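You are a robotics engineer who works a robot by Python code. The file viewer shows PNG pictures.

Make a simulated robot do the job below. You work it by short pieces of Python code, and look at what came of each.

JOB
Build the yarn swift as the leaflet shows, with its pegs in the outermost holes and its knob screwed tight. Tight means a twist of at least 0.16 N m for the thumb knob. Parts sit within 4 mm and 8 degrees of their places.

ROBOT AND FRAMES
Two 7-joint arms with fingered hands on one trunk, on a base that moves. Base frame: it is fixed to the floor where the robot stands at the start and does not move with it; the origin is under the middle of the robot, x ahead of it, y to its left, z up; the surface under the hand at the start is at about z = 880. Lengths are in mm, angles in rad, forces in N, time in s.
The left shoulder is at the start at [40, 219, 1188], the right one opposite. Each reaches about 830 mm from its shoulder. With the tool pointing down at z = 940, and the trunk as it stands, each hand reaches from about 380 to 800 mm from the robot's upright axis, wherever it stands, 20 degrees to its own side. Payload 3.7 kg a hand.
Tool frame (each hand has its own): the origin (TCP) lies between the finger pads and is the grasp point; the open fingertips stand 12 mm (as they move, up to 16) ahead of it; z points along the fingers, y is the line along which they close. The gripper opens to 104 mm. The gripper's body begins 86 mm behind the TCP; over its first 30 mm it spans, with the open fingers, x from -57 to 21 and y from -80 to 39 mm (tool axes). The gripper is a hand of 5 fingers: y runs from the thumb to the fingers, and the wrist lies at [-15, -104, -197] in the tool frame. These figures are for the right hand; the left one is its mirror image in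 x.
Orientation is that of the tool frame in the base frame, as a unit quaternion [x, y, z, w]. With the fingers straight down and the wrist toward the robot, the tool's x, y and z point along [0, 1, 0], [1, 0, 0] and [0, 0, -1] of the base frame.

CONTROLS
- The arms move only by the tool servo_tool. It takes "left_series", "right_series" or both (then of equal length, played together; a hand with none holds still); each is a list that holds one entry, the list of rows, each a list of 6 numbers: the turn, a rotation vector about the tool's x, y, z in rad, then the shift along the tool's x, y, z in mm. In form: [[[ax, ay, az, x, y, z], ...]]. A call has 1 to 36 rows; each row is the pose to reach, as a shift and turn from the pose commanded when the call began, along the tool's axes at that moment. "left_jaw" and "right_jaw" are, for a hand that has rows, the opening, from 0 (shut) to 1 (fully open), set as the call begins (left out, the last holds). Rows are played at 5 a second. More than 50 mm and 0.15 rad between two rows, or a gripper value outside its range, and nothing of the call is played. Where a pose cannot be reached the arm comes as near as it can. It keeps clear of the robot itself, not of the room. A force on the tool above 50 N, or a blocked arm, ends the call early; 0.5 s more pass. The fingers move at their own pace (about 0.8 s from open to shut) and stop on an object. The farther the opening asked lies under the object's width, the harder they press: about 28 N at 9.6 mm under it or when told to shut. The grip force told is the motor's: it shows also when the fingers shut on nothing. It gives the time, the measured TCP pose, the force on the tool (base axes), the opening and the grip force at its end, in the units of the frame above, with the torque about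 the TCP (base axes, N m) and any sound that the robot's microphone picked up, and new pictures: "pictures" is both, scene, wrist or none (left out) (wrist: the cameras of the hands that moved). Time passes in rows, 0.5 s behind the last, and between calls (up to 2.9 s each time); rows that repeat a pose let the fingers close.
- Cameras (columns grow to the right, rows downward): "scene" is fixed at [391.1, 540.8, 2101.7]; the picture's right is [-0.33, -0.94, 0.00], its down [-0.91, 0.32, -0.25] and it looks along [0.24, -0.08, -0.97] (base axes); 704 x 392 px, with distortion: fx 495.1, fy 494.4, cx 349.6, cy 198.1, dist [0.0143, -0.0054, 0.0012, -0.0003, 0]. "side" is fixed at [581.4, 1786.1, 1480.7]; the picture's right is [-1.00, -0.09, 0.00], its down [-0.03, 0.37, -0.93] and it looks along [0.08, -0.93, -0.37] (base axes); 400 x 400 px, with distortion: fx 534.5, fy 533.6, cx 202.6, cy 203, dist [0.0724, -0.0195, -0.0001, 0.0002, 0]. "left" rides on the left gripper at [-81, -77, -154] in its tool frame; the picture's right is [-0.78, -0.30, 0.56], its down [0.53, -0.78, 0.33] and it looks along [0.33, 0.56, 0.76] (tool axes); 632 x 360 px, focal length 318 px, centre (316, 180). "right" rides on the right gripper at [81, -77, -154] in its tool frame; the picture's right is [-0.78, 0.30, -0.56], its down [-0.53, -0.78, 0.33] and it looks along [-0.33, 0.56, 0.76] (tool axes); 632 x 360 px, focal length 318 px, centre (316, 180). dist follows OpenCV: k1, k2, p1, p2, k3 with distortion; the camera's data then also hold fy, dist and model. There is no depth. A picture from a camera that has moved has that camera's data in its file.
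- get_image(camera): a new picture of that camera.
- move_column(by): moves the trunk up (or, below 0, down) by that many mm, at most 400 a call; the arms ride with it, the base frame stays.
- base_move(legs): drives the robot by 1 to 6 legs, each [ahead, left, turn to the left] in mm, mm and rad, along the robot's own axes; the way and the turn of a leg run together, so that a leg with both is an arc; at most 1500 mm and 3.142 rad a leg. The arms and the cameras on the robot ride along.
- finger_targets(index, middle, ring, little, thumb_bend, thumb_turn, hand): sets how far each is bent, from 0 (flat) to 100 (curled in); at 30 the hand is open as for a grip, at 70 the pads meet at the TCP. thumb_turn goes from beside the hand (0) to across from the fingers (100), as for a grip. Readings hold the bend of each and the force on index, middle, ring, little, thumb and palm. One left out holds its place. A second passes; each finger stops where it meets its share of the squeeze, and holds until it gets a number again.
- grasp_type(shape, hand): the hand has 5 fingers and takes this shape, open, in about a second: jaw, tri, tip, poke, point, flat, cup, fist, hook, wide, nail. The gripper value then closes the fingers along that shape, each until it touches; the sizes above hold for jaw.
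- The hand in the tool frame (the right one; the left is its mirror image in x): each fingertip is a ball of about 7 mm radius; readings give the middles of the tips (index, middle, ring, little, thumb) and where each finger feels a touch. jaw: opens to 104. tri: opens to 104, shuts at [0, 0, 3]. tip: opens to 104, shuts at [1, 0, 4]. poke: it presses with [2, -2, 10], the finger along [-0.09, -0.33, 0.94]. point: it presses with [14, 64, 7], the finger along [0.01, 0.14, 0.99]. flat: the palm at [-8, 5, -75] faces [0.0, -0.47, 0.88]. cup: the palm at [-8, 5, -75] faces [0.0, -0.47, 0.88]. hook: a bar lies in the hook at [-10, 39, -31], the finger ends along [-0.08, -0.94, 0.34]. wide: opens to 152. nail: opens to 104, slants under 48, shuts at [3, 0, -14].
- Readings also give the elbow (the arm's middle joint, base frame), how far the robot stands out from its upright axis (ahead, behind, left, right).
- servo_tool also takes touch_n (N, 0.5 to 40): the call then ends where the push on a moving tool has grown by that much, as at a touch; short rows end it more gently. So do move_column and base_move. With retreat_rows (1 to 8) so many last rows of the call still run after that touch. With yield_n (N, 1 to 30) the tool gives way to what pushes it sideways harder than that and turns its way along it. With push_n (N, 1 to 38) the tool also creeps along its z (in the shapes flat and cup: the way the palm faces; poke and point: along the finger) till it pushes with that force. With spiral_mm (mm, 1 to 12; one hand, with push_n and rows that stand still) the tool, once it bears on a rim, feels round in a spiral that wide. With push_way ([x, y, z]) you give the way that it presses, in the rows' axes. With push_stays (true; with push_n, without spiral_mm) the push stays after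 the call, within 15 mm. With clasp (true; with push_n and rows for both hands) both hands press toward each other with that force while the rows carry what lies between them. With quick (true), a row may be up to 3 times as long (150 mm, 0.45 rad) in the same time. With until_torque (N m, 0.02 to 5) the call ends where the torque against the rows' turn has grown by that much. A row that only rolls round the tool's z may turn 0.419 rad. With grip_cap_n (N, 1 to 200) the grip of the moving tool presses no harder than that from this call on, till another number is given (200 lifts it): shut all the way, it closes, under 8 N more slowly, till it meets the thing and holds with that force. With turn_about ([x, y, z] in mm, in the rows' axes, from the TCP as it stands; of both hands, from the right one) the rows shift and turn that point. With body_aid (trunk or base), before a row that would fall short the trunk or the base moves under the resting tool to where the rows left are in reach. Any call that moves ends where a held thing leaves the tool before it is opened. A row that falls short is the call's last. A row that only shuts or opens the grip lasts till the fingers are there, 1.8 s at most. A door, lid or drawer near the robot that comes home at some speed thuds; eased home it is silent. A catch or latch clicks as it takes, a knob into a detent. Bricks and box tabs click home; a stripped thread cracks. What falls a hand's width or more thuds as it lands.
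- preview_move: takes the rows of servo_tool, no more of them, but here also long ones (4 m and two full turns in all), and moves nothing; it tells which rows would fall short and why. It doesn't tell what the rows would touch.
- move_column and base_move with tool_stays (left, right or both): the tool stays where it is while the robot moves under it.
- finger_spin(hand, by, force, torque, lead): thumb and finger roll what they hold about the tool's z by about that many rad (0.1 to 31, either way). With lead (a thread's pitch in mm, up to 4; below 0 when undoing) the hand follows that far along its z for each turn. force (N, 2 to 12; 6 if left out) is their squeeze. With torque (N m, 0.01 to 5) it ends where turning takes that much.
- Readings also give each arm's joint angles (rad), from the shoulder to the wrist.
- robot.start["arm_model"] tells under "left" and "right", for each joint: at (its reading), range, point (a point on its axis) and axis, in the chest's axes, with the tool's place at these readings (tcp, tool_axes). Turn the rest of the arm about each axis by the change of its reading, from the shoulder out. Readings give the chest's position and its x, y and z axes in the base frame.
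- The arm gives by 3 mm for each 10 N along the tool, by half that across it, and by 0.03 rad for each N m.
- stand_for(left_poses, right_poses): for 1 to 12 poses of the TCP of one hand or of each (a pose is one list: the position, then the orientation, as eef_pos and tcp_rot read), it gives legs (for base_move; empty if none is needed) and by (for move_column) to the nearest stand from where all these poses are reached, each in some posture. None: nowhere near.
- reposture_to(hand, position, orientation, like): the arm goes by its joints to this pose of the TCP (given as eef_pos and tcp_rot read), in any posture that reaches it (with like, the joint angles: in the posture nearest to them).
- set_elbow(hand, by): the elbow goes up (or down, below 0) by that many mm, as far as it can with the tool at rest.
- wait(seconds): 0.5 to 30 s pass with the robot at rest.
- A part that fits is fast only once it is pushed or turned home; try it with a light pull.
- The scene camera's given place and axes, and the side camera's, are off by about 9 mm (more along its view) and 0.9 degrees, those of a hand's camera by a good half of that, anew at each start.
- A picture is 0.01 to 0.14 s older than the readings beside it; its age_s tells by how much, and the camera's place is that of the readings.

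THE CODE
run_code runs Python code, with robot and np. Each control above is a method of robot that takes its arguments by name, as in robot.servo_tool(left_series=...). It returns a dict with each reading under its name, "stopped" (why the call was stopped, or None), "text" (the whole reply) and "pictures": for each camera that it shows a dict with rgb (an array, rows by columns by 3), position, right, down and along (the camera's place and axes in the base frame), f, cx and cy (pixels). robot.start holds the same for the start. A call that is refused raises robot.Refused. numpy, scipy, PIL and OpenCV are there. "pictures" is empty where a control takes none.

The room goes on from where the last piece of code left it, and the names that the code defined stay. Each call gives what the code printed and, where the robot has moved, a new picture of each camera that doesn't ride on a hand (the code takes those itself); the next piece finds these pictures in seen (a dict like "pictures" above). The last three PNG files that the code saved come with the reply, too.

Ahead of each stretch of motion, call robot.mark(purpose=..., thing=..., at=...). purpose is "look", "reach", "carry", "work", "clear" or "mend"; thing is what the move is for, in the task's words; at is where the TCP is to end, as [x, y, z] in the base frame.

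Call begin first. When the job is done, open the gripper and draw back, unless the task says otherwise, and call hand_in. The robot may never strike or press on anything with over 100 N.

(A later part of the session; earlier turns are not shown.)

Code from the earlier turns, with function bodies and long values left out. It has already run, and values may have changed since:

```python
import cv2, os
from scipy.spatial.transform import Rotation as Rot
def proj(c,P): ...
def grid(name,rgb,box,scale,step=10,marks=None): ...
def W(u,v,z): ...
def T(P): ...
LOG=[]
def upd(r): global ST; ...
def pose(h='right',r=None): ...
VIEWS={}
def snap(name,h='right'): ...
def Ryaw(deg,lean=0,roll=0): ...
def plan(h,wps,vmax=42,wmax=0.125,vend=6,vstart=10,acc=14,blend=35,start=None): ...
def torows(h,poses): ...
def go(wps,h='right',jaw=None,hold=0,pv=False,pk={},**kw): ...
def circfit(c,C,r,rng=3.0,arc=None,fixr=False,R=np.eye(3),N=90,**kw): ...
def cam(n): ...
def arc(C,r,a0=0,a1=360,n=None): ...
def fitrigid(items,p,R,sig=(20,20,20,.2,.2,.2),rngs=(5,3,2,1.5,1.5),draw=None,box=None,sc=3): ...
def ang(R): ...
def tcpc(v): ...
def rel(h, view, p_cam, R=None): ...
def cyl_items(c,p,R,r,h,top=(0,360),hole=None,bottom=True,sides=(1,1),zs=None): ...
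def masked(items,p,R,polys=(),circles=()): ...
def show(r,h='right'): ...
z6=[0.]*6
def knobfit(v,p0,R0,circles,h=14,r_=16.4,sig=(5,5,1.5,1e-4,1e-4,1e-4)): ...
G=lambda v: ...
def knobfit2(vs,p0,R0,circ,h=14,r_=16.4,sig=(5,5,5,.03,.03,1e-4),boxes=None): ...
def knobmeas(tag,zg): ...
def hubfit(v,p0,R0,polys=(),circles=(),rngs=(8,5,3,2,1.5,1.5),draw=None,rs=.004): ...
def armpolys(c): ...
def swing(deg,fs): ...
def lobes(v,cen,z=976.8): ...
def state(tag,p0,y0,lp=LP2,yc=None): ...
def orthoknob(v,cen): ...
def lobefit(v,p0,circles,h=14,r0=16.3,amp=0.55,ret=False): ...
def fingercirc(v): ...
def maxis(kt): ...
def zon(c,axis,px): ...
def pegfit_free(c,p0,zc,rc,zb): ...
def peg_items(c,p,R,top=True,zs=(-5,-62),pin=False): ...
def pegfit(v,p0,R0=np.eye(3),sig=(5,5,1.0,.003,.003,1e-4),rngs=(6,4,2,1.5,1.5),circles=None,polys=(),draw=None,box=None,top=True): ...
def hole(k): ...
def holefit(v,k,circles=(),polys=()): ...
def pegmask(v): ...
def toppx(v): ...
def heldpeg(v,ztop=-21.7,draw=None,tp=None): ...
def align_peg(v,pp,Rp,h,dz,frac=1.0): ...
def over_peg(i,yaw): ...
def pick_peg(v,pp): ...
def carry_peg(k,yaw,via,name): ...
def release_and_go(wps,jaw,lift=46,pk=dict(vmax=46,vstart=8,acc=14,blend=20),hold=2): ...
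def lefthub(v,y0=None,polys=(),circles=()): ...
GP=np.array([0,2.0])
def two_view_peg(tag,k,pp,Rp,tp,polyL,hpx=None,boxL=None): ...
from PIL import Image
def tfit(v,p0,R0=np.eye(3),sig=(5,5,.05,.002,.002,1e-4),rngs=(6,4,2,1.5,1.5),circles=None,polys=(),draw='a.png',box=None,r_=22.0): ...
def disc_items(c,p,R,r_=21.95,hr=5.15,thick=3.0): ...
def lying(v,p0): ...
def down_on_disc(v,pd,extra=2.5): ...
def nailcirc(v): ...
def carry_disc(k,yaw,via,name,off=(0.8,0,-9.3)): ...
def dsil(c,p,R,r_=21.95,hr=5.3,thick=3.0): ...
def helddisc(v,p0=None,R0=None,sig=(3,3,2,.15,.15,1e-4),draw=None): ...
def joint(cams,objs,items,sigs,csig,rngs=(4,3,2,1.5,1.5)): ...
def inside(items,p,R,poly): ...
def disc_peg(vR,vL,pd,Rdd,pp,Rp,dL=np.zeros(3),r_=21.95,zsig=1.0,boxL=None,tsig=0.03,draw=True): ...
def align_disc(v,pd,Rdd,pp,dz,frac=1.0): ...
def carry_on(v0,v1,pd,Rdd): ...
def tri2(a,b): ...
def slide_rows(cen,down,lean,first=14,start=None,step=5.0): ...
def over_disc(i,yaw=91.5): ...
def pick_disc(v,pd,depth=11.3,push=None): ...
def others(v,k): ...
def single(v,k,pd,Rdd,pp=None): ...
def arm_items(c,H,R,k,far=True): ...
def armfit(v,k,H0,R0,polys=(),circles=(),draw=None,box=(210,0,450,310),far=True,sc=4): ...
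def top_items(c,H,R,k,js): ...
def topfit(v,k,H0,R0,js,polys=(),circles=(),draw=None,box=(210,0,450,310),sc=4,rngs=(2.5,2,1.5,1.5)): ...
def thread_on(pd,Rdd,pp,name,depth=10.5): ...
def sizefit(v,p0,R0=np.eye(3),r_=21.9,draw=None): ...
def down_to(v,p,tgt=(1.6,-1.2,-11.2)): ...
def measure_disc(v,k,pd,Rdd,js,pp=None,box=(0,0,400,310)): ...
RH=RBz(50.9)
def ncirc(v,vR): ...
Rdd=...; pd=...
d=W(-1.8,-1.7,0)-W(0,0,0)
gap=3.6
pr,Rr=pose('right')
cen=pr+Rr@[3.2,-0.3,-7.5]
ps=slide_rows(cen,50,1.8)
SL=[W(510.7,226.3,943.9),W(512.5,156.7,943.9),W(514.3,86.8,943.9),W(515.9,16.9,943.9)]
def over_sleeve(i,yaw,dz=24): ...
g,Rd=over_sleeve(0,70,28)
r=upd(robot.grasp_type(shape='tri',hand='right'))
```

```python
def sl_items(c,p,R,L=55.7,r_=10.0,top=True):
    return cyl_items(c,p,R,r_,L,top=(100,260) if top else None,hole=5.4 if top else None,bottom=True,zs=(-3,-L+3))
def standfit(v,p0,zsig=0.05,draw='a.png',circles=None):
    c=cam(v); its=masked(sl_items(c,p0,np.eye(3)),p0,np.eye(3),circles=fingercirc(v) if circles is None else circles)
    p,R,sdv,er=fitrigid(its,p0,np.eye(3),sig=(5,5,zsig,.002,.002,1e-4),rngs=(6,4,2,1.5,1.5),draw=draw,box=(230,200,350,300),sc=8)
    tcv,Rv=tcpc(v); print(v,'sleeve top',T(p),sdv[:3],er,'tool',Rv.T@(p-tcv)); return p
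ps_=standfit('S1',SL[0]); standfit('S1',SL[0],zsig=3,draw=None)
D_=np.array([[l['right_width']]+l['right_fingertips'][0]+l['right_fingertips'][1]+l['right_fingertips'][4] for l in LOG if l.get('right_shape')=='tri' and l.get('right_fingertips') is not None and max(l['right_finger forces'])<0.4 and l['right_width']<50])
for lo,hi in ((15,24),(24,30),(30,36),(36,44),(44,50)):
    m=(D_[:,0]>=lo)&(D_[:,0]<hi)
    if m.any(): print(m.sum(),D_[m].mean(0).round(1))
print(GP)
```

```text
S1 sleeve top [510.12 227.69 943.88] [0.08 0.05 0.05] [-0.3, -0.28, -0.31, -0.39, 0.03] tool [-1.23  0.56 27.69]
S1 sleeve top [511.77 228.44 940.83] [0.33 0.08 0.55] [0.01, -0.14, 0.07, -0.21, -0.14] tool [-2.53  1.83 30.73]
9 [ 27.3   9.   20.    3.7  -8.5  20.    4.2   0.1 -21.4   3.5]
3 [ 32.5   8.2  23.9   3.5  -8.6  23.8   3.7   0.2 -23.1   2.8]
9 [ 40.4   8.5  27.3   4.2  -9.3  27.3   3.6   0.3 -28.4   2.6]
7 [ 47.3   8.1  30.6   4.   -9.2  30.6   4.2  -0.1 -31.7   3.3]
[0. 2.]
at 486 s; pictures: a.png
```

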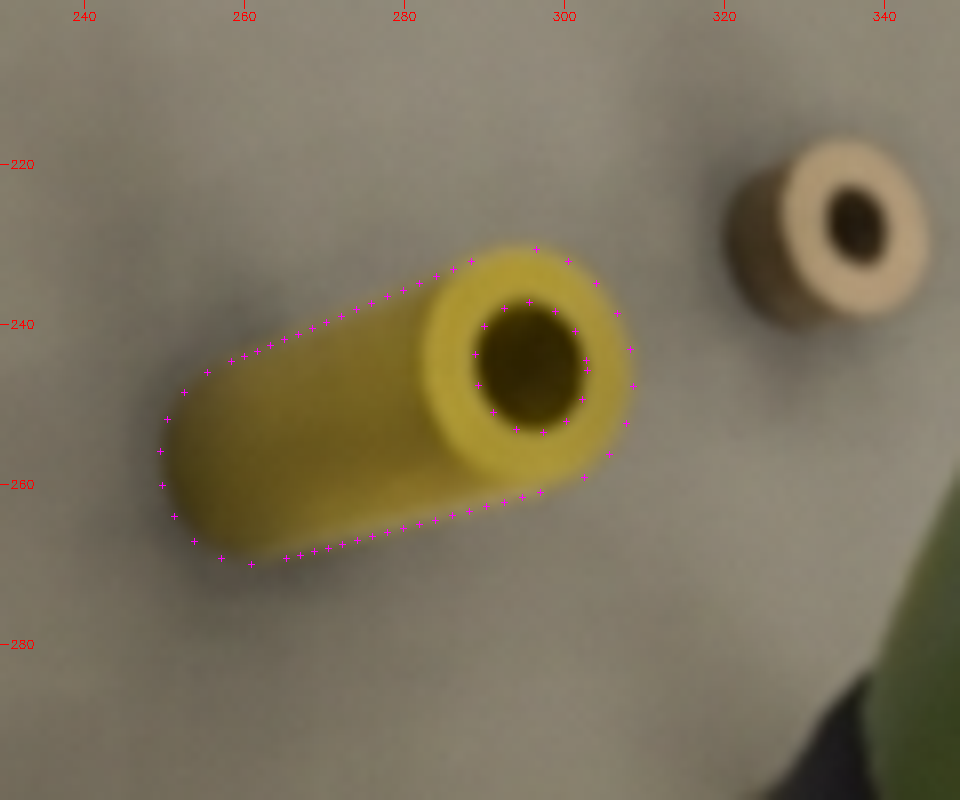

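```python
SR,SLn=9.85,55.0
def sl_items(c,p,R,top=True):
    return cyl_items(c,p,R,SR,SLn,top=(100,260) if top else None,hole=5.3 if top else None,bottom=True,zs=(-3,-SLn+3))
SL=[W(510.7,226.3,943.5),W(512.5,156.7,943.5),W(514.3,86.8,943.5),W(515.9,16.9,943.5)]
ps_=standfit('S1',SL[0],zsig=0.7,draw=None)
def pick_sleeve(v,p,jaw=None,slow=False):
    tcv,Rv=tcpc(v); t=Rv.T@(p-tcv); dx,dy=t[0]-0.0,t[1]-0.7; D=t[2]+14
    fr=(0.06,0.18,0.4,0.66,0.86,0.97,1) if slow else (0.15,0.42,0.7,0.9,0.98,1)
    rows=[[0,0,0,float(dx*min(1,d/0.3)),float(dy*min(1,d/0.3)),float(D*d)] for d in fr]
    kw={} if jaw is None else dict(right_jaw=jaw)
    r=upd(robot.servo_tool(right_series=[rows],**kw)); show(r); assert not r['stopped']; return r
r=pick_sleeve('S1',ps_,jaw=0.3,slow=True)
snap('S1b'); ps_=standfit('S1b',ps_,zsig=0.7)
```

```text
S1 sleeve top [510.29 227.8  943.45] [0.26 0.07 0.43] [0.02, -0.11, 0.05, -0.19, -0.15] tool [-1.35  0.73 28.12]
t=489.3 right uvz=[512.44 225.57 928.7 ] yaw=70.2 tilt=[0.14 0.08] F=[-0.2, -1.1, 0.0] M=[-0.01, 0.01, 0.03] w=32.4 ff=[0.0, 0.0, 0.1, 0.1, 0.1, 0.0] stop=
S1b sleeve top [512.52 228.03 943.27] [0.27 0.06 0.36] [0.0, 0.09, 0.07, -0.03, 0.65] tool [ -0.43   0.38 -13.73]
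at 489 s; pictures: scene, side, a.png
```

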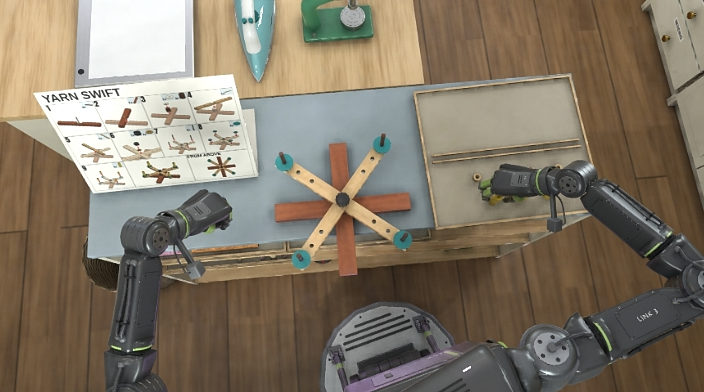

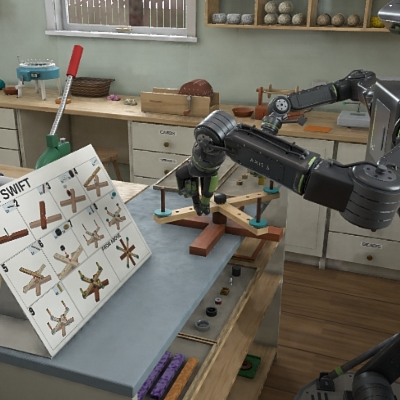

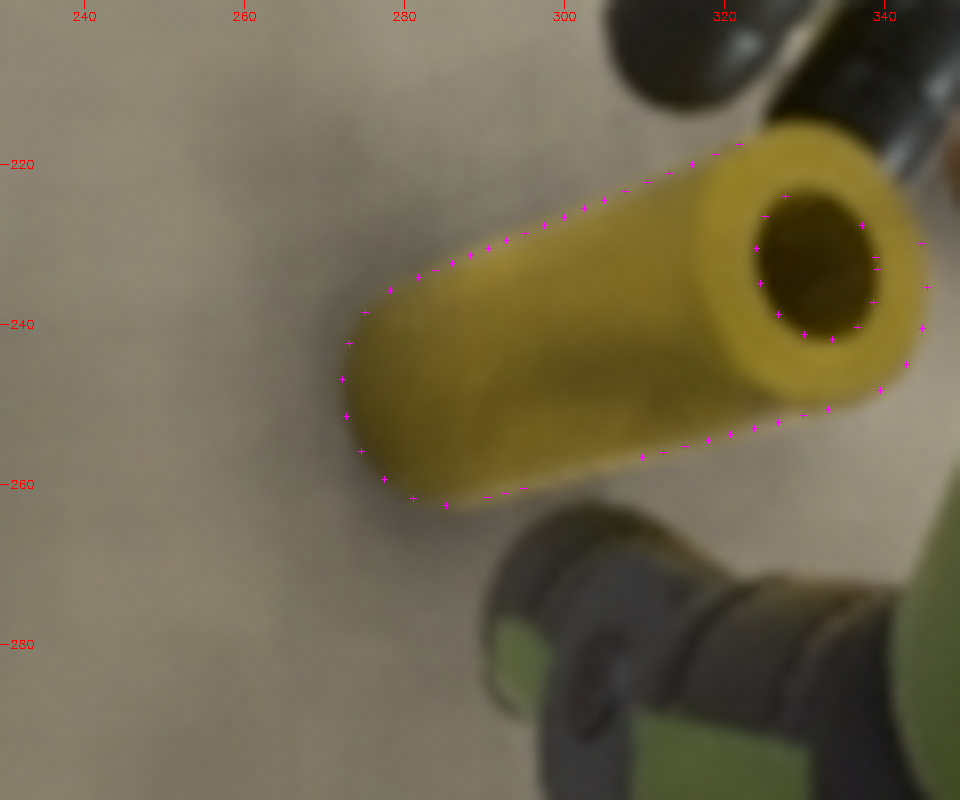

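```python
def grip_sleeve():
    r=upd(robot.servo_tool(right_series=[[z6]],right_jaw=0,grip_cap_n=7)); show(r)
    ff=r['right_finger forces']; assert ff[4]>2 and ff[0]>0.8 and ff[1]>0.8 and 8<r['right_width']<24,'no grip'
def carry_sleeve(k,yaw,via,name,gap=8):
    pr,Rr=pose('right'); Rd=Ryaw(yaw); hov=hole(k)+[0,0,71+gap]-Rd@np.array([0,0.5,41.])
    robot.mark(purpose="carry",thing=name,at=[float(x) for x in hov-[0,0,gap+64]])
    wr=[(pr+[0,0,65],None)]+via+[(hov+[0,0,8],Rd),(hov,Rd)]; pk=dict(vmax=38,vstart=5,acc=8,vend=4,blend=28)
    rows=torows('right',plan('right',wr,**pk)); t=robot.preview_move(right_series=[rows])['text']; assert t.startswith('every row'),t
    r=upd(robot.servo_tool(right_series=[rows])); show(r); return r
grip_sleeve(); snap('S1c')
r=carry_sleeve(0,75,[(W(508,330,1050),Ryaw(71)),(W(495,480,1086),Ryaw(73)),(W(420,675,1088),Ryaw(75))],"first yellow sleeve")
snap('R95'); snap('L95','left')
Image.fromarray(G('R95')).resize((1264,720)).save('c.png'); grid('a.png',G('R95'),(210,190,370,310),7,10); grid('b.png',VIEWS['L95']['rgb'],(445,0,575,110),8,10)
```

```text
t=490.6 right uvz=[512.35 225.55 928.9 ] yaw=70.2 tilt=[0.14 0.08] F=[-0.01, -0.15, 0.41] M=[-0.01, -0.02, 0.0] w=13.6 ff=[1.7, 1.4, 0.0, 0.1, 3.0, 0.0] stop=
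    right_touch: [[6.3, 12.0, 3.7], [-5.5, 8.1, 3.5], -, -, [-0.3, -8.0, 3.6]]
t=495.9 right uvz=[ 399.25  714.35 1079.4 ] yaw=74.8 tilt=[-0.3  0.2] F=[0.3, -0.4, 0.0] M=[0.0, -0.03, -0.02] w=12.5 ff=[3.3, 2.6, 0.0, 0.1, 4.1, 0.0] stop=
    right_touch: [[6.6, 10.8, 4.1], [-4.8, 8.1, 3.8], -, -, [0.0, -8.5, 3.3]]
at 496 s; pictures: scene, side, c.png, a.png, b.png
```

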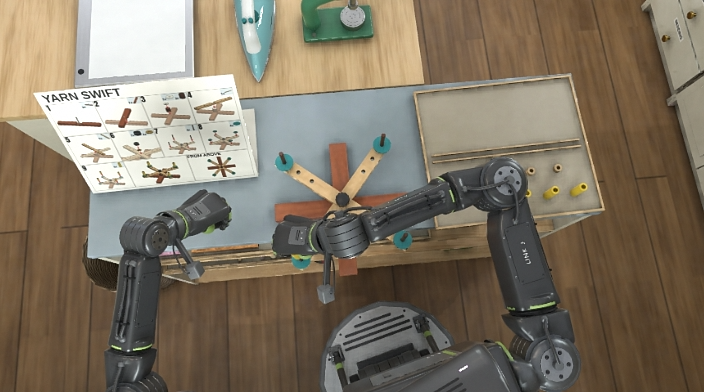

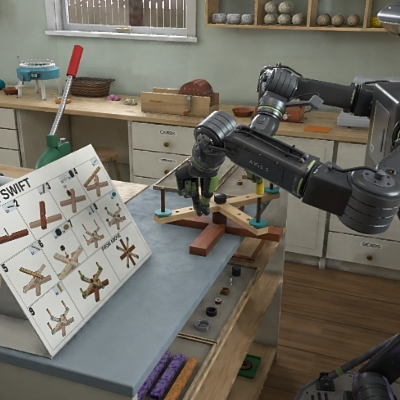

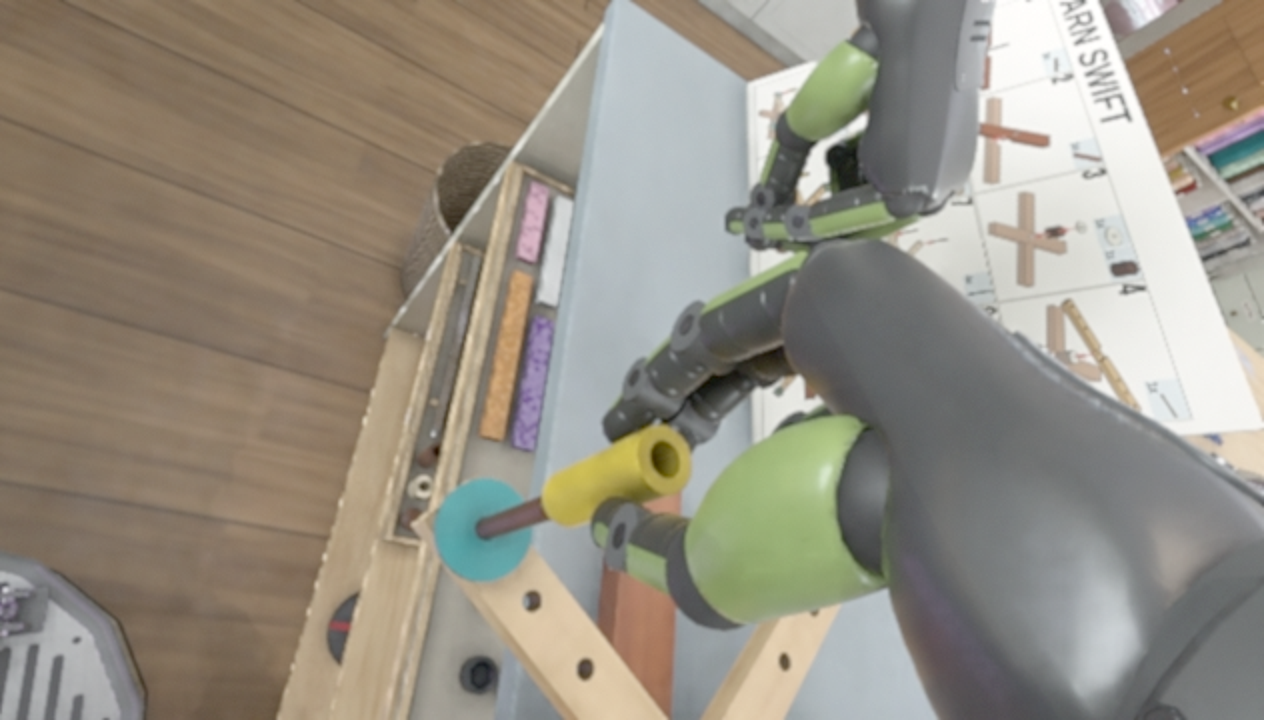

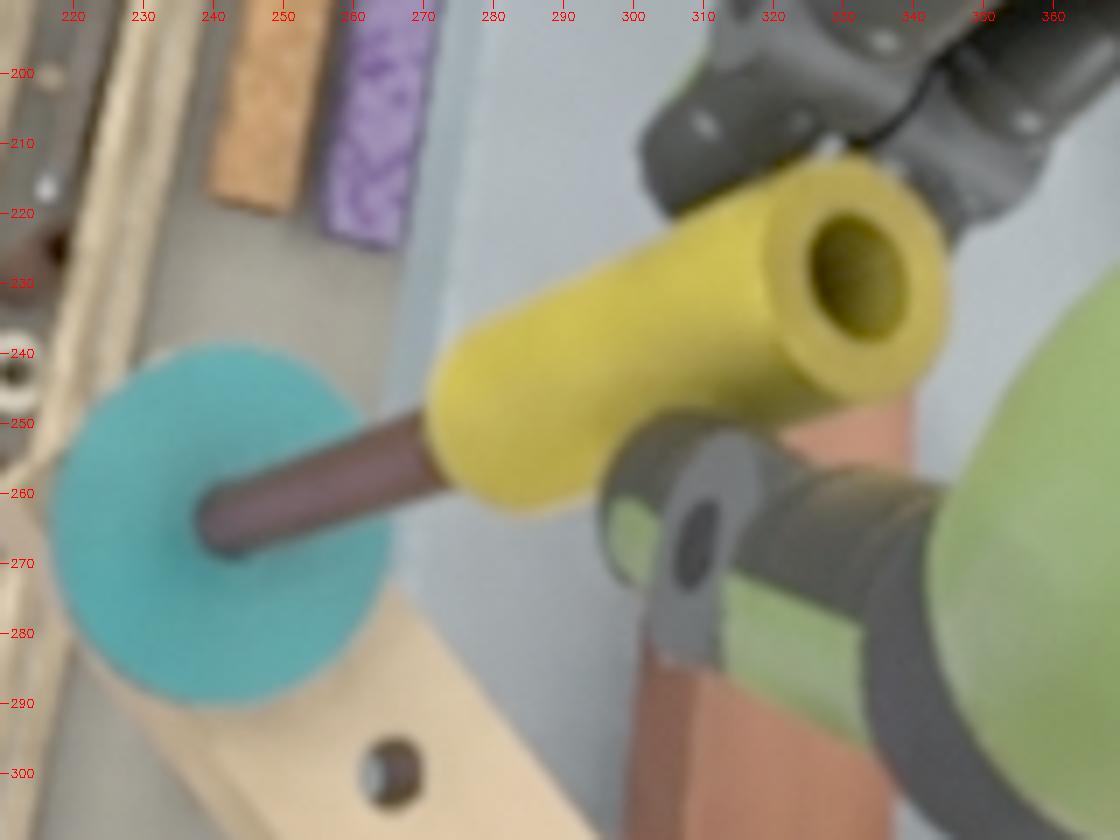

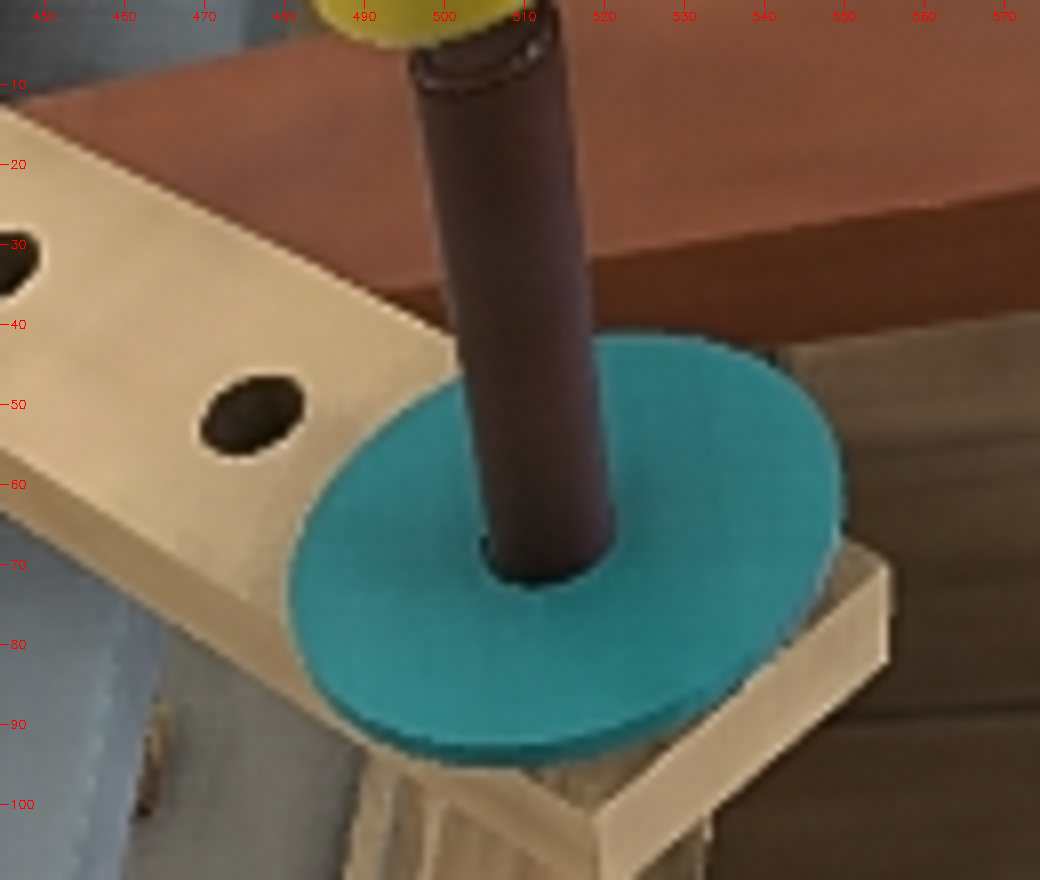

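```python
def tricirc(v,vR):
    c=cam(v); tcv,Rv=tcpc(vR); st=VIEWS[vR]['st']; P=np.array(st['right_fingertips'])@Rv.T+tcv; q=proj(c,P); k=c['f']/((P[0]-c['position'])@c['along'])
    if v==vR: return [(q[4,0],q[4,1],16),(q[4,0]+10,q[4,1]+4,14),(295,266,9)]
    return [(q[i,0],q[i,1],11*k) for i in (0,1,4)]
def pd_items(c,p,R):
    d=R.T@(c['position']-p); a=np.degrees(np.arctan2(d[1],d[0])); rr=4.95 if c['hand']=='left' else 4.7
    return cyl_items(c,p,R,rr,60,top=None,bottom=False,zs=(-3,-61))+[(c,arc((0,0,-64),rr+0.2,a-75,a+75,n=20))]
def sleeve_peg(vR,vL,ps,Rs,pp,Rp,dL=np.zeros(3),zsig=0.3,tsig=0.003,szsig=0.7,boxL=None,draw=True):
    cams=[cam(vR)]+([dict(cam(vL))] if vL else [])
    if vL: cams[1]['position']=cams[1]['position']+dL
    ps0,pp0,Rp0=ps.copy(),pp.copy(),Rp.copy()
    for rep in range(2):
        items=[]
        for ci,(c,v) in enumerate(zip(cams,(vR,vL))):
            circ=tricirc(v,vR)
            si=sl_items(c,ps,Rs,top=(ci==0))
            for it in masked(si,ps,Rs,circles=circ): items.append((ci,0,*it[1]))
            qd=cv2.convexHull(np.float32(np.vstack([proj(c,ps+arc((0,0,z),SR+1.6,n=40)[0]@Rs.T) for z in (0,-SLn)])))[:,0].tolist()
            for it in masked(pd_items(c,pp,Rp),pp,Rp,polys=[qd],circles=circ): items.append((ci,1,*it[1]))
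        out,dc,er,marks,cov=joint(cams,[(ps,Rs),(pp,Rp)],items,[(3,3,szsig,.1,.1,1e-4),(4,4,zsig,tsig,tsig,1e-4)],[(1e-3,)*3,(3,3,3)][:len(cams)],rngs=(5,3,2,1.5) if rep==0 else (2,1.5,1.5))
        (ps,Rs),(pp,Rp)=out
        if vL: cams[1]['position']=cams[1]['position']+dc[1]; dL=dL+dc[1]
        if rep==0:  # keep the priors where they were
            n=(pp-cams[0]['position']); pp=pp+n*(pp0[2]-pp[2])/n[2] if zsig<1 else pp; Rp=Rp0
    tcv,Rv=tcpc(vR); b=ps+Rs@[0,0,-SLn]
    print('sleeve top',T(ps),ang(Rs)[:2],'tool',Rv.T@(ps-tcv),'| peg',T(pp),ang(Rp)[:2],'| bottom - peg top',T(b-pp),'dL',T(dL),er)
    if draw:
        grid('a.png',G(vR),(210,190,370,310),7,10,marks=marks[0])
        if vL: grid('b.png',cams[1]['rgb'],boxL,8,10,marks=marks[1])
    return ps,Rs,pp,Rp,dL
TRIPOLY=[[298,215],[305,195],[350,150],[372,130],[400,120],[420,230],[360,320],[300,290],[292,262],[300,246],[345,250],[350,225]]
def measure_sleeve(v,k,js,ps=None,Rs=np.eye(3),pp=None,box=(0,0,400,360)):
    c=cam(v); tcv,Rv=tcpc(v)
    if ps is None: ps=tcv+Rv@[0,1.2,-14]
    if pp is None: pp=hole(k)+[0,0,70.5]
    C,r_,e,n=circfit(c,pp-[0,0,64],21.9,rng=7); C,r_,e,n=circfit(c,C,r_,rng=2); print('disc',T(C),round(r_,2))
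    qd=cv2.convexHull(np.float32(np.vstack([proj(c,ps+arc((0,0,z),SR+3,n=40)[0]@Rs.T) for z in (0,-SLn)])))[:,0].tolist()
    H2,R2=topfit(v,k,C-[0,0,7],RH,js,polys=[qd,TRIPOLY]+others(v,k),draw='c.png',box=box,sc=3,rngs=(3,2,1.5,1.5))
    Rp=Rot.align_vectors([R2[:,2]],[[0,0,1]])[0].as_matrix()
    return sleeve_peg(v,None,ps,Rs,H2+Rp@[0,0,71],Rp)
ps_,Rs_,pp,Rp,_=measure_sleeve('R95',0,(0,3),box=(200,200,500,360))
res=sleeve_peg('R95','L95',ps_,Rs_,pp,Rp,dL=W(0,1.5,3)-W(0,0,0),zsig=1.5,tsig=0.006,boxL=(445,0,575,110))
```

```text
disc [398.5  715.29 964.5 ] 22.13
R95 hole [397.65 714.96 957.73] [ 0.12 -0.   51.07] [0.56 0.15 1.26] [0.04, -0.04, -0.44, -0.27, 0.06, 0.06, -0.2]
sleeve top [ 400.16  718.02 1095.02] [-2.15  1.99] tool [  0.35   2.13 -14.47] | peg [ 399.03  715.29 1028.66] [0.08 0.11] | bottom - peg top [-0.2   0.27 11.43] dL [0. 0. 0.] [0.26, -0.08, -0.1, -0.1, 0.29, -0.14, 0.11, 0.08]
sleeve top [ 400.43  718.17 1094.66] [-2.17  2.13] tool [  0.13   2.33 -14.11] | peg [ 398.92  715.24 1028.35] [ 0.12 -0.09] | bottom - peg top [ 0.04  0.4  11.38] dL [-0.74  5.77  5.52] [0.32, -0.05, 0.09, -0.08, 0.26, -0.15, 0.11, 0.06, 0.07, -0.02, 0.0, 0.01]
at 496 s; pictures: c.png, a.png, b.png
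```

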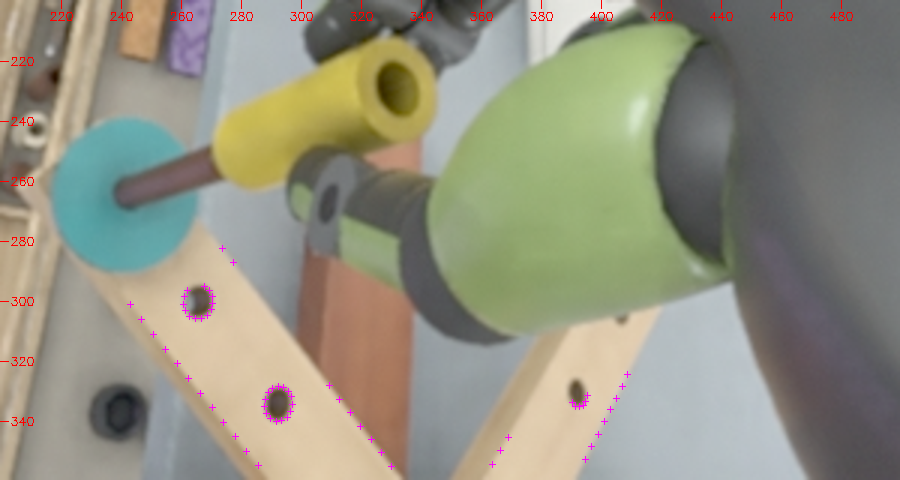

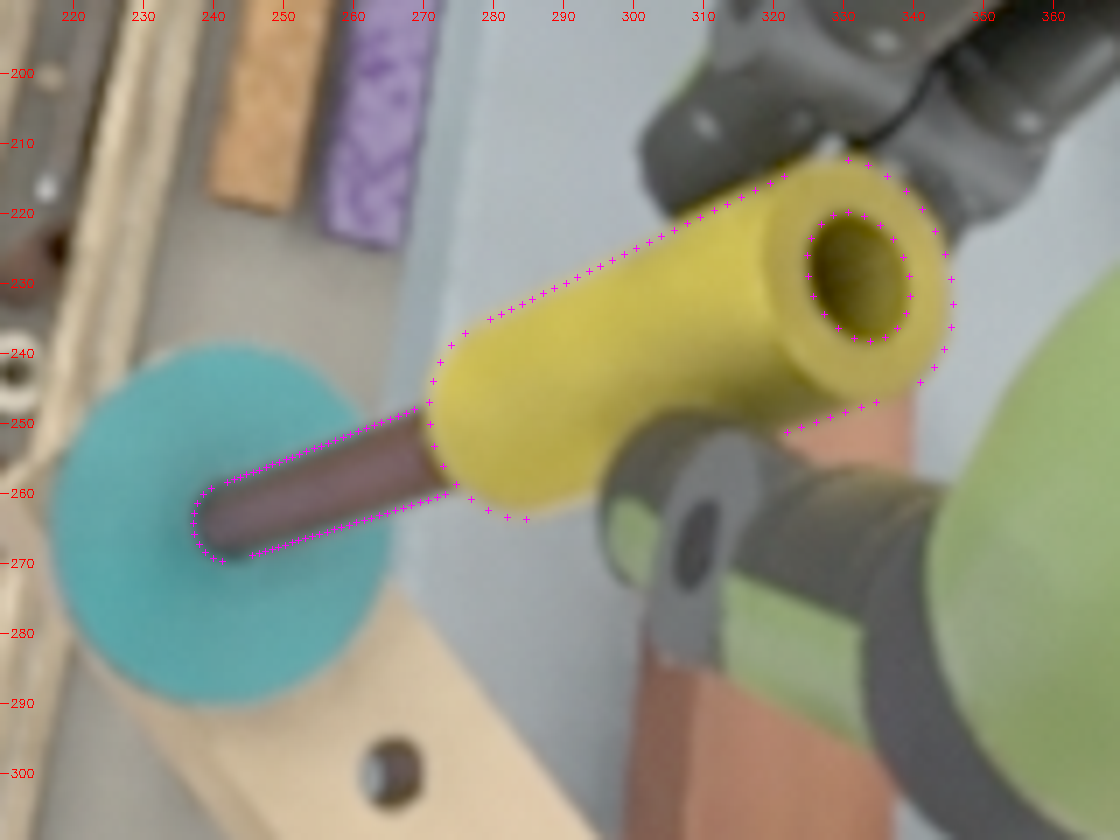

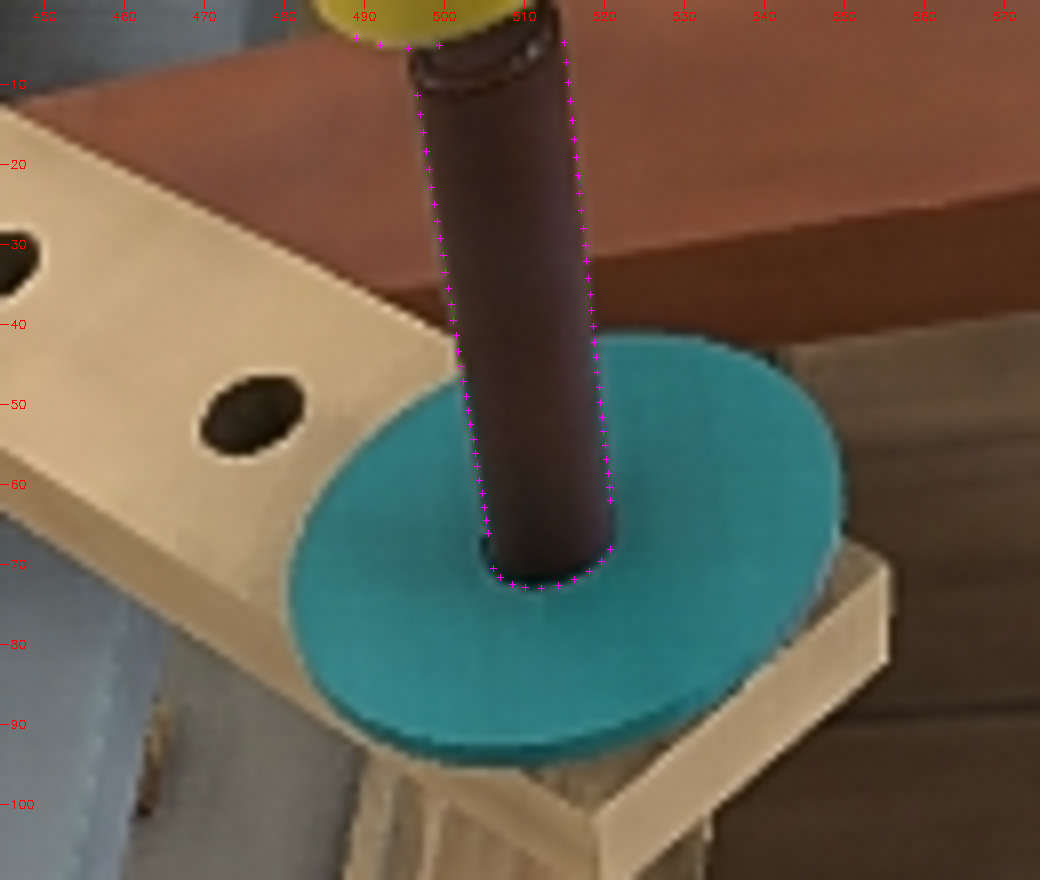

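```python
def align_sleeve(v,ps,Rs,pp,Rp,dz):
    tcv,Rv=tcpc(v); b=ps+Rs@[0,0,-SLn]; D=Rot.align_vectors([Rp[:,2]],[Rs[:,2]])[0].as_matrix()
    g=pp+[0,0,dz]+D@(tcv-b); return rel('right',v,g),D@VIEWS[v]['Rt']
ps_,Rs_,pp,Rp,dL=res
g,Rg=align_sleeve('R95',ps_,Rs_,pp,np.eye(3),2.5)
r=go([(g,Rg)],pk=dict(vmax=5,wmax=0.025,vstart=2.5,vend=1.5,acc=2))
snap('R96'); snap('L96','left'); ps_,Rs_=carry_on('R95','R96',ps_,Rs_)
ps_,Rs_,pp,Rp,_=measure_sleeve('R96',0,(0,3),ps_,Rs_,pp,box=(200,200,500,360))
res=sleeve_peg('R96','L96',ps_,Rs_,pp,Rp,dL=W(-0.7,4,4)-W(0,0,0),zsig=1.5,tsig=0.006,boxL=(445,0,575,110))
```

```text
t=497.0 right uvz=[ 399.    710.88 1069.8 ] yaw=74.9 tilt=[-2.82 -0.8 ] F=[-0.2, -0.7, -0.3] M=[-0.01, 0.01, 0.02] w=10.9 ff=[3.2, 2.4, 0.0, 0.1, 4.0, 0.1] stop=
    right_touch: [[5.4, 9.9, 3.8], [-4.2, 7.3, 4.1], -, -, [0.1, -8.1, 3.2]]
disc [399.38 714.47 964.35] 22.32
R96 hole [399.14 714.04 956.67] [-0.05 -0.14 51.09] [0.6  0.13 1.19] [0.06, -0.04, -0.39, -0.28, 0.09, 0.09, -0.23]
sleeve top [ 398.42  712.6  1085.57] [ 0.96 -1.67] tool [  0.71   1.24 -14.52] | peg [ 400.29  714.72 1027.59] [ 0.1  -0.09] | bottom - peg top [-0.55 -0.83  3.01] dL [0. 0. 0.] [0.12, -0.09, -0.1, -0.03, 0.13, -0.17, 0.15, 0.04]
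sleeve top [ 398.77  712.81 1085.11] [ 1.03 -1.72] tool [  0.42   1.51 -14.04] | peg [ 399.83  714.38 1028.57] [ 0.19 -0.13] | bottom - peg top [ 0.29 -0.22  1.57] dL [0.23 4.6  5.18] [0.16, -0.07, -0.02, -0.03, 0.08, -0.2, 0.17, -0.01, -0.0, -0.07, 0.01, -0.01]
at 497 s; pictures: scene, side, c.png, a.png, b.png
```

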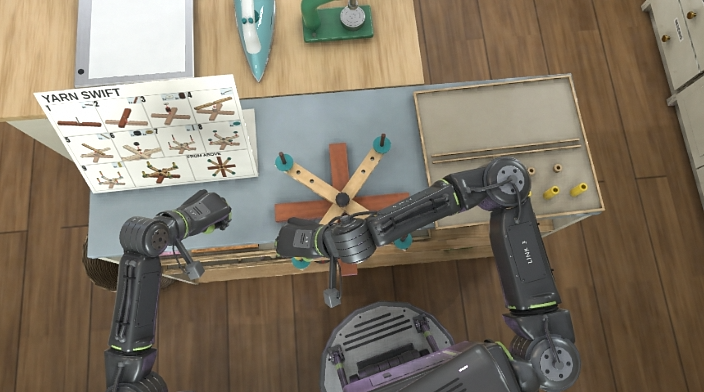

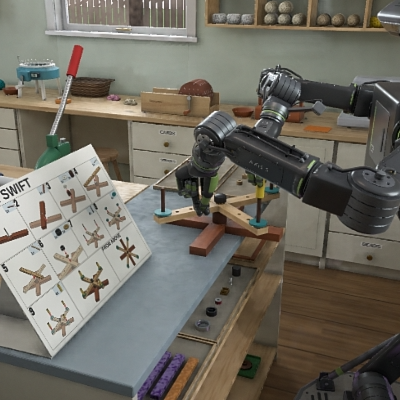

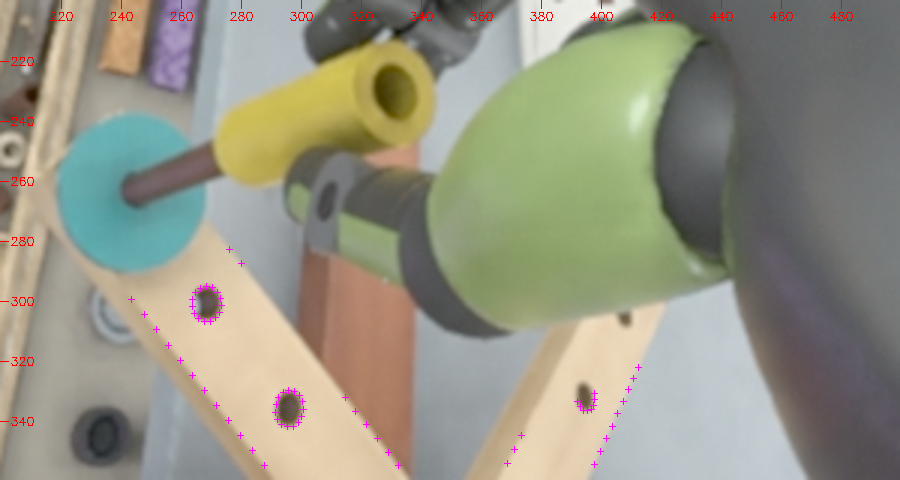

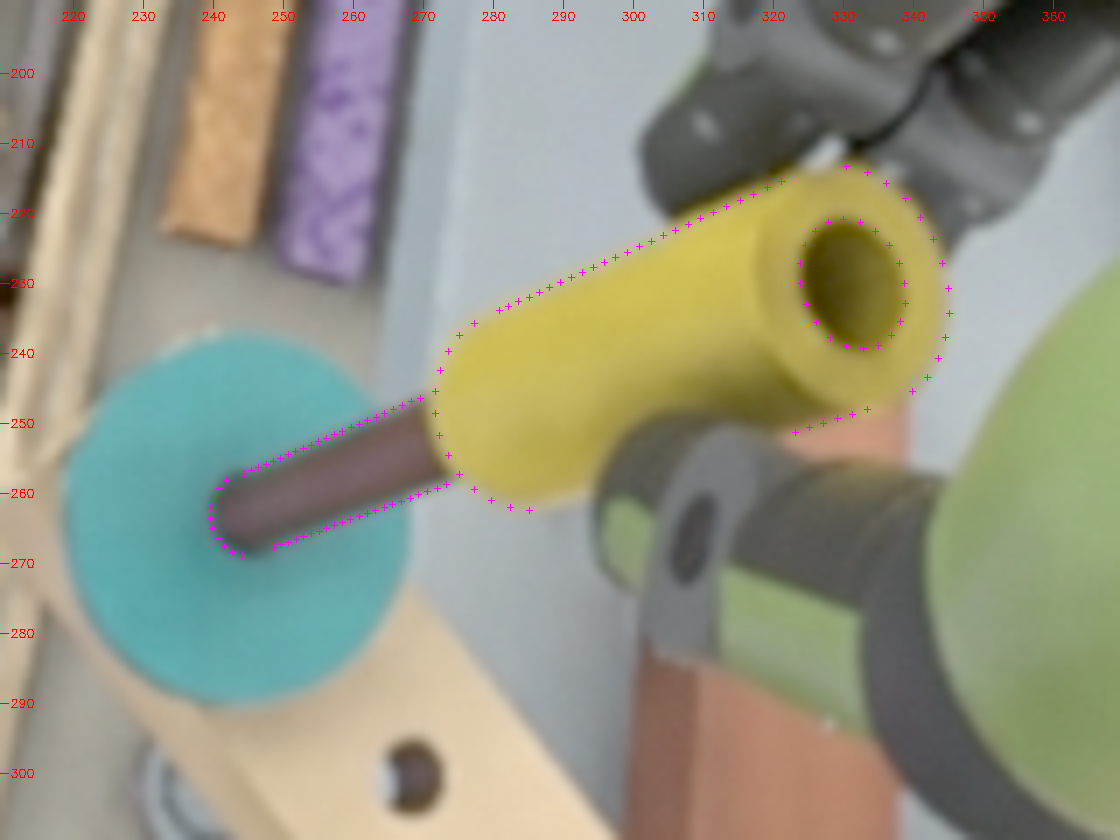

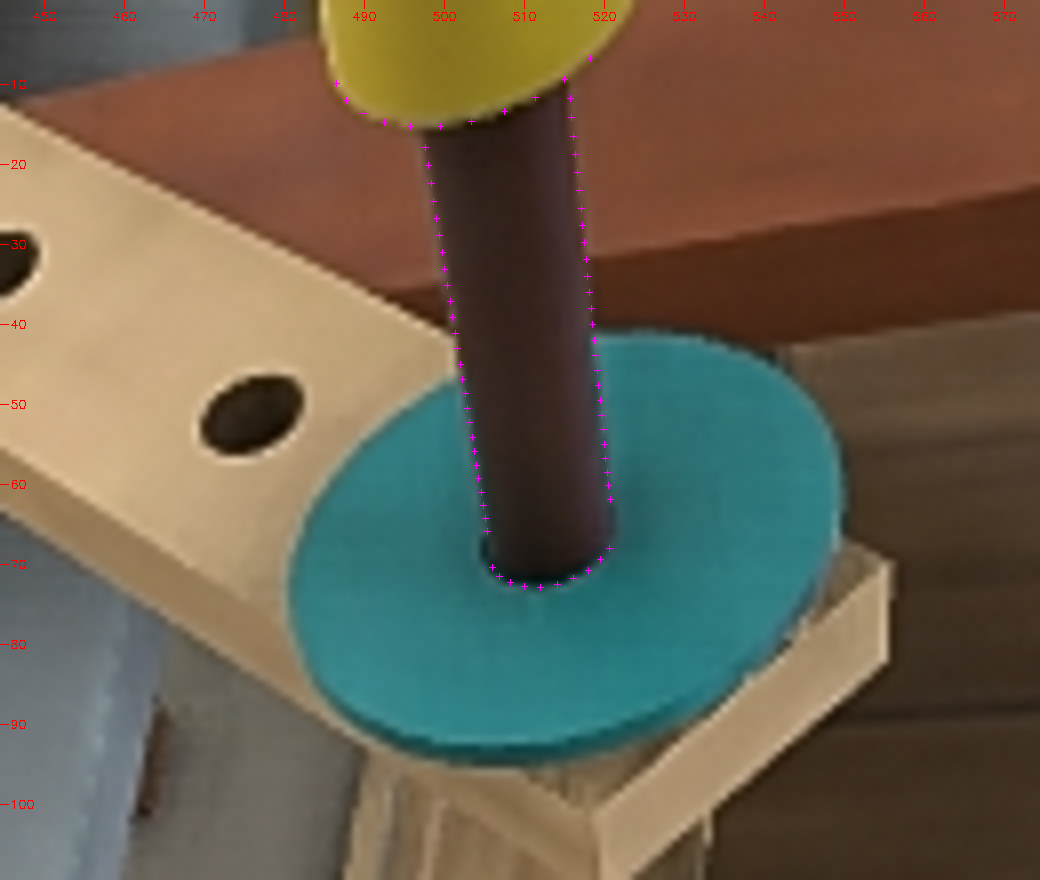

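```python
def lower_sleeve(ps,Rs,pp,Rp,name,short=1.0):
    pr,Rr=pose('right'); b=ps+Rs@[0,0,-SLn]; gp=ps+Rs@[0,0,-17.5]; gap=b[2]-pp[2]; D=gap+64-short
    d0=pp-b; d0[2]=0; d1=pp+Rp@[0,0,37.5-64]-gp; d1[2]=0
    robot.mark(purpose="work",thing=name,at=[float(x) for x in pr+d1-[0,0,D]])
    zs=[gap*0.2,gap*0.6,gap+0.3,gap+2.5,gap+5.5]+list(np.linspace(gap+5.5,D-2,int(np.ceil((D-7.5-gap)/5))+1)[1:])+[D]
    ps2=[(pr+d0+(d1-d0)*np.clip((z-gap-3)/14,0,1)+[0,0,-z],Rr) for z in zs]
    r=upd(robot.servo_tool(right_series=[torows('right',ps2)],touch_n=2.5)); show(r); print('went',pr[2]-pose('right')[0][2],'of',D); return r
ps_,Rs_,pp,Rp,dL=res
r=lower_sleeve(ps_,Rs_,pp+W(0.25,0.2,-0.4)-W(0,0,0),np.eye(3),"first yellow sleeve")
snap('R97'); snap('L97','left'); grid('a.png',G('R97'),(210,190,370,310),7,10); grid('b.png',VIEWS['L97']['rgb'],(445,0,575,110),8,10)
```

```text
t=501.0 right uvz=[ 398.34  712.26 1005.4 ] yaw=74.9 tilt=[-2.82 -0.8 ] F=[-0.1, 0.2, -1.0] M=[0.0, -0.03, 0.0] w=10.8 ff=[3.2, 2.2, 0.0, 0.0, 3.9, 0.0] stop=
    right_touch: [[6.2, 10.3, 4.0], [-5.1, 7.8, 4.3], -, -, [1.2, -7.9, 2.8]]
went 64.39999999999998 of 64.96788882196552
at 501 s; pictures: scene, side, a.png, b.png
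```

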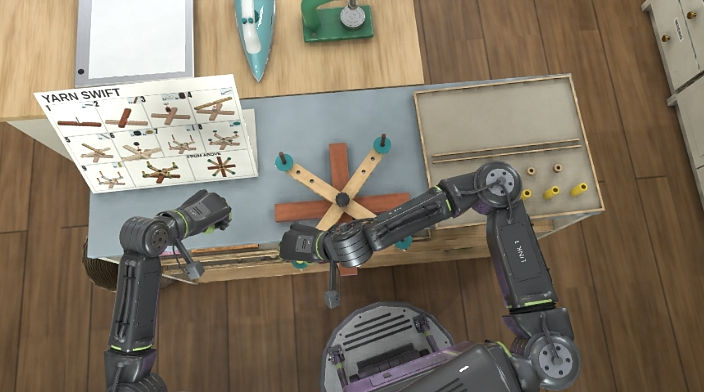

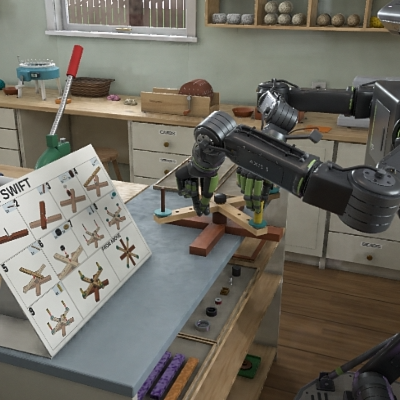

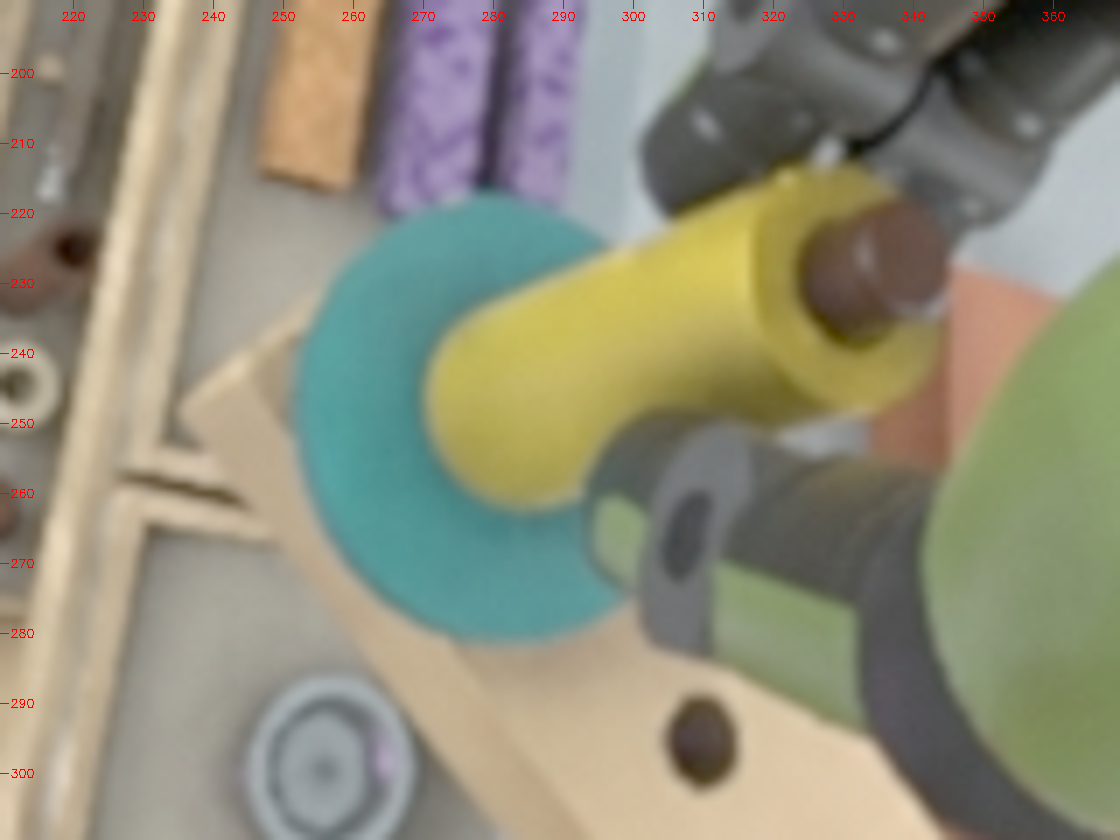

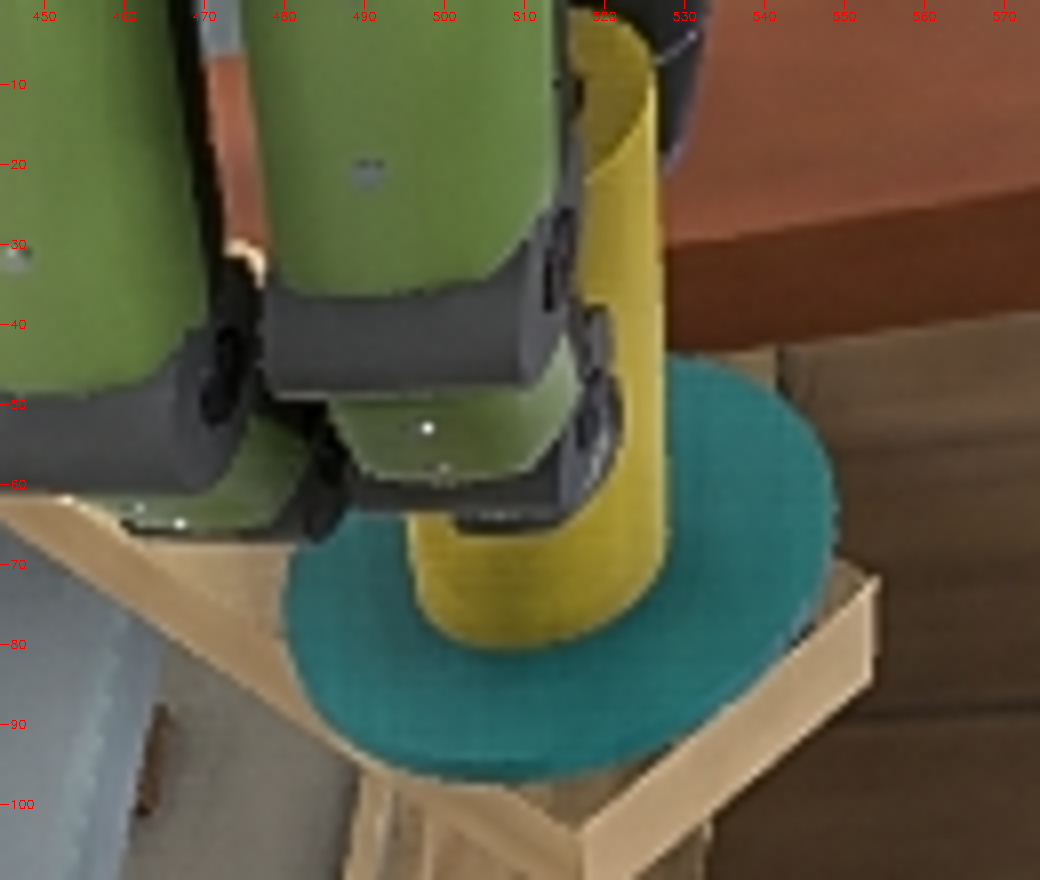

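```python
g,Rd=over_sleeve(1,62,22)
robot.mark(purpose="reach",thing="second yellow sleeve",at=[float(x) for x in g-[0,0,36]])
r=release_and_go([(W(470,600,1062),Ryaw(72)),(W(515,400,1056),Ryaw(66)),(g+[0,0,22],Rd),(g,Rd)],0.3,lift=42)
snap('S2'); snap('L98','left'); lefthub('L98',circles=[(278,112,24),(514,72,42)])
ps_=standfit('S2',SL[1],zsig=0.7)
Image.fromarray(VIEWS['L98']['rgb']).resize((1264,720)).save('c.png')
```

```text
t=506.7 right uvz=[511.85 155.99 963.2 ] yaw=61.9 tilt=[-0.25 -0.02] F=[-0.6, -0.3, -0.4] M=[0.0, -0.04, -0.02] w=29.6 ff=[0.0, 0.0, 0.0, 0.0, 0.0, 0.0] stop=
L98 hub [529.43 607.33 956.8 ] [-0.27 -0.04 50.72] [0.16 0.32 0.28] [-0.06, 0.03, -0.16, -0.04, 0.14, -0.04, -0.02, 0.11, -0.13, -0.09]
cross [529.92 606.94 900.8 ] [-0.01 -0.02 -0.26] [0.09 0.18 0.19] [0.3, 0.46, -0.1, 0.2, 0.13, 0.09, -0.23, 0.04, 0.26, 0.16, -0.32, 0.19]
cross [529.94 606.92 900.75] [-0.01 -0.02 -0.26] [0.08 0.17 0.19] [0.36, 0.46, -0.09, 0.21, 0.12, 0.09, -0.23, 0.05, 0.25, 0.15, -0.33, 0.19]
arms to base 50.98006420933232
S2 sleeve top [514.12 156.81 942.67] [0.27 0.05 0.42] [-0.09, -0.05, -0.02, -0.09, -0.22] tool [-1.53  0.68 22.04]
at 507 s; pictures: scene, side, a.png, c.png
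```

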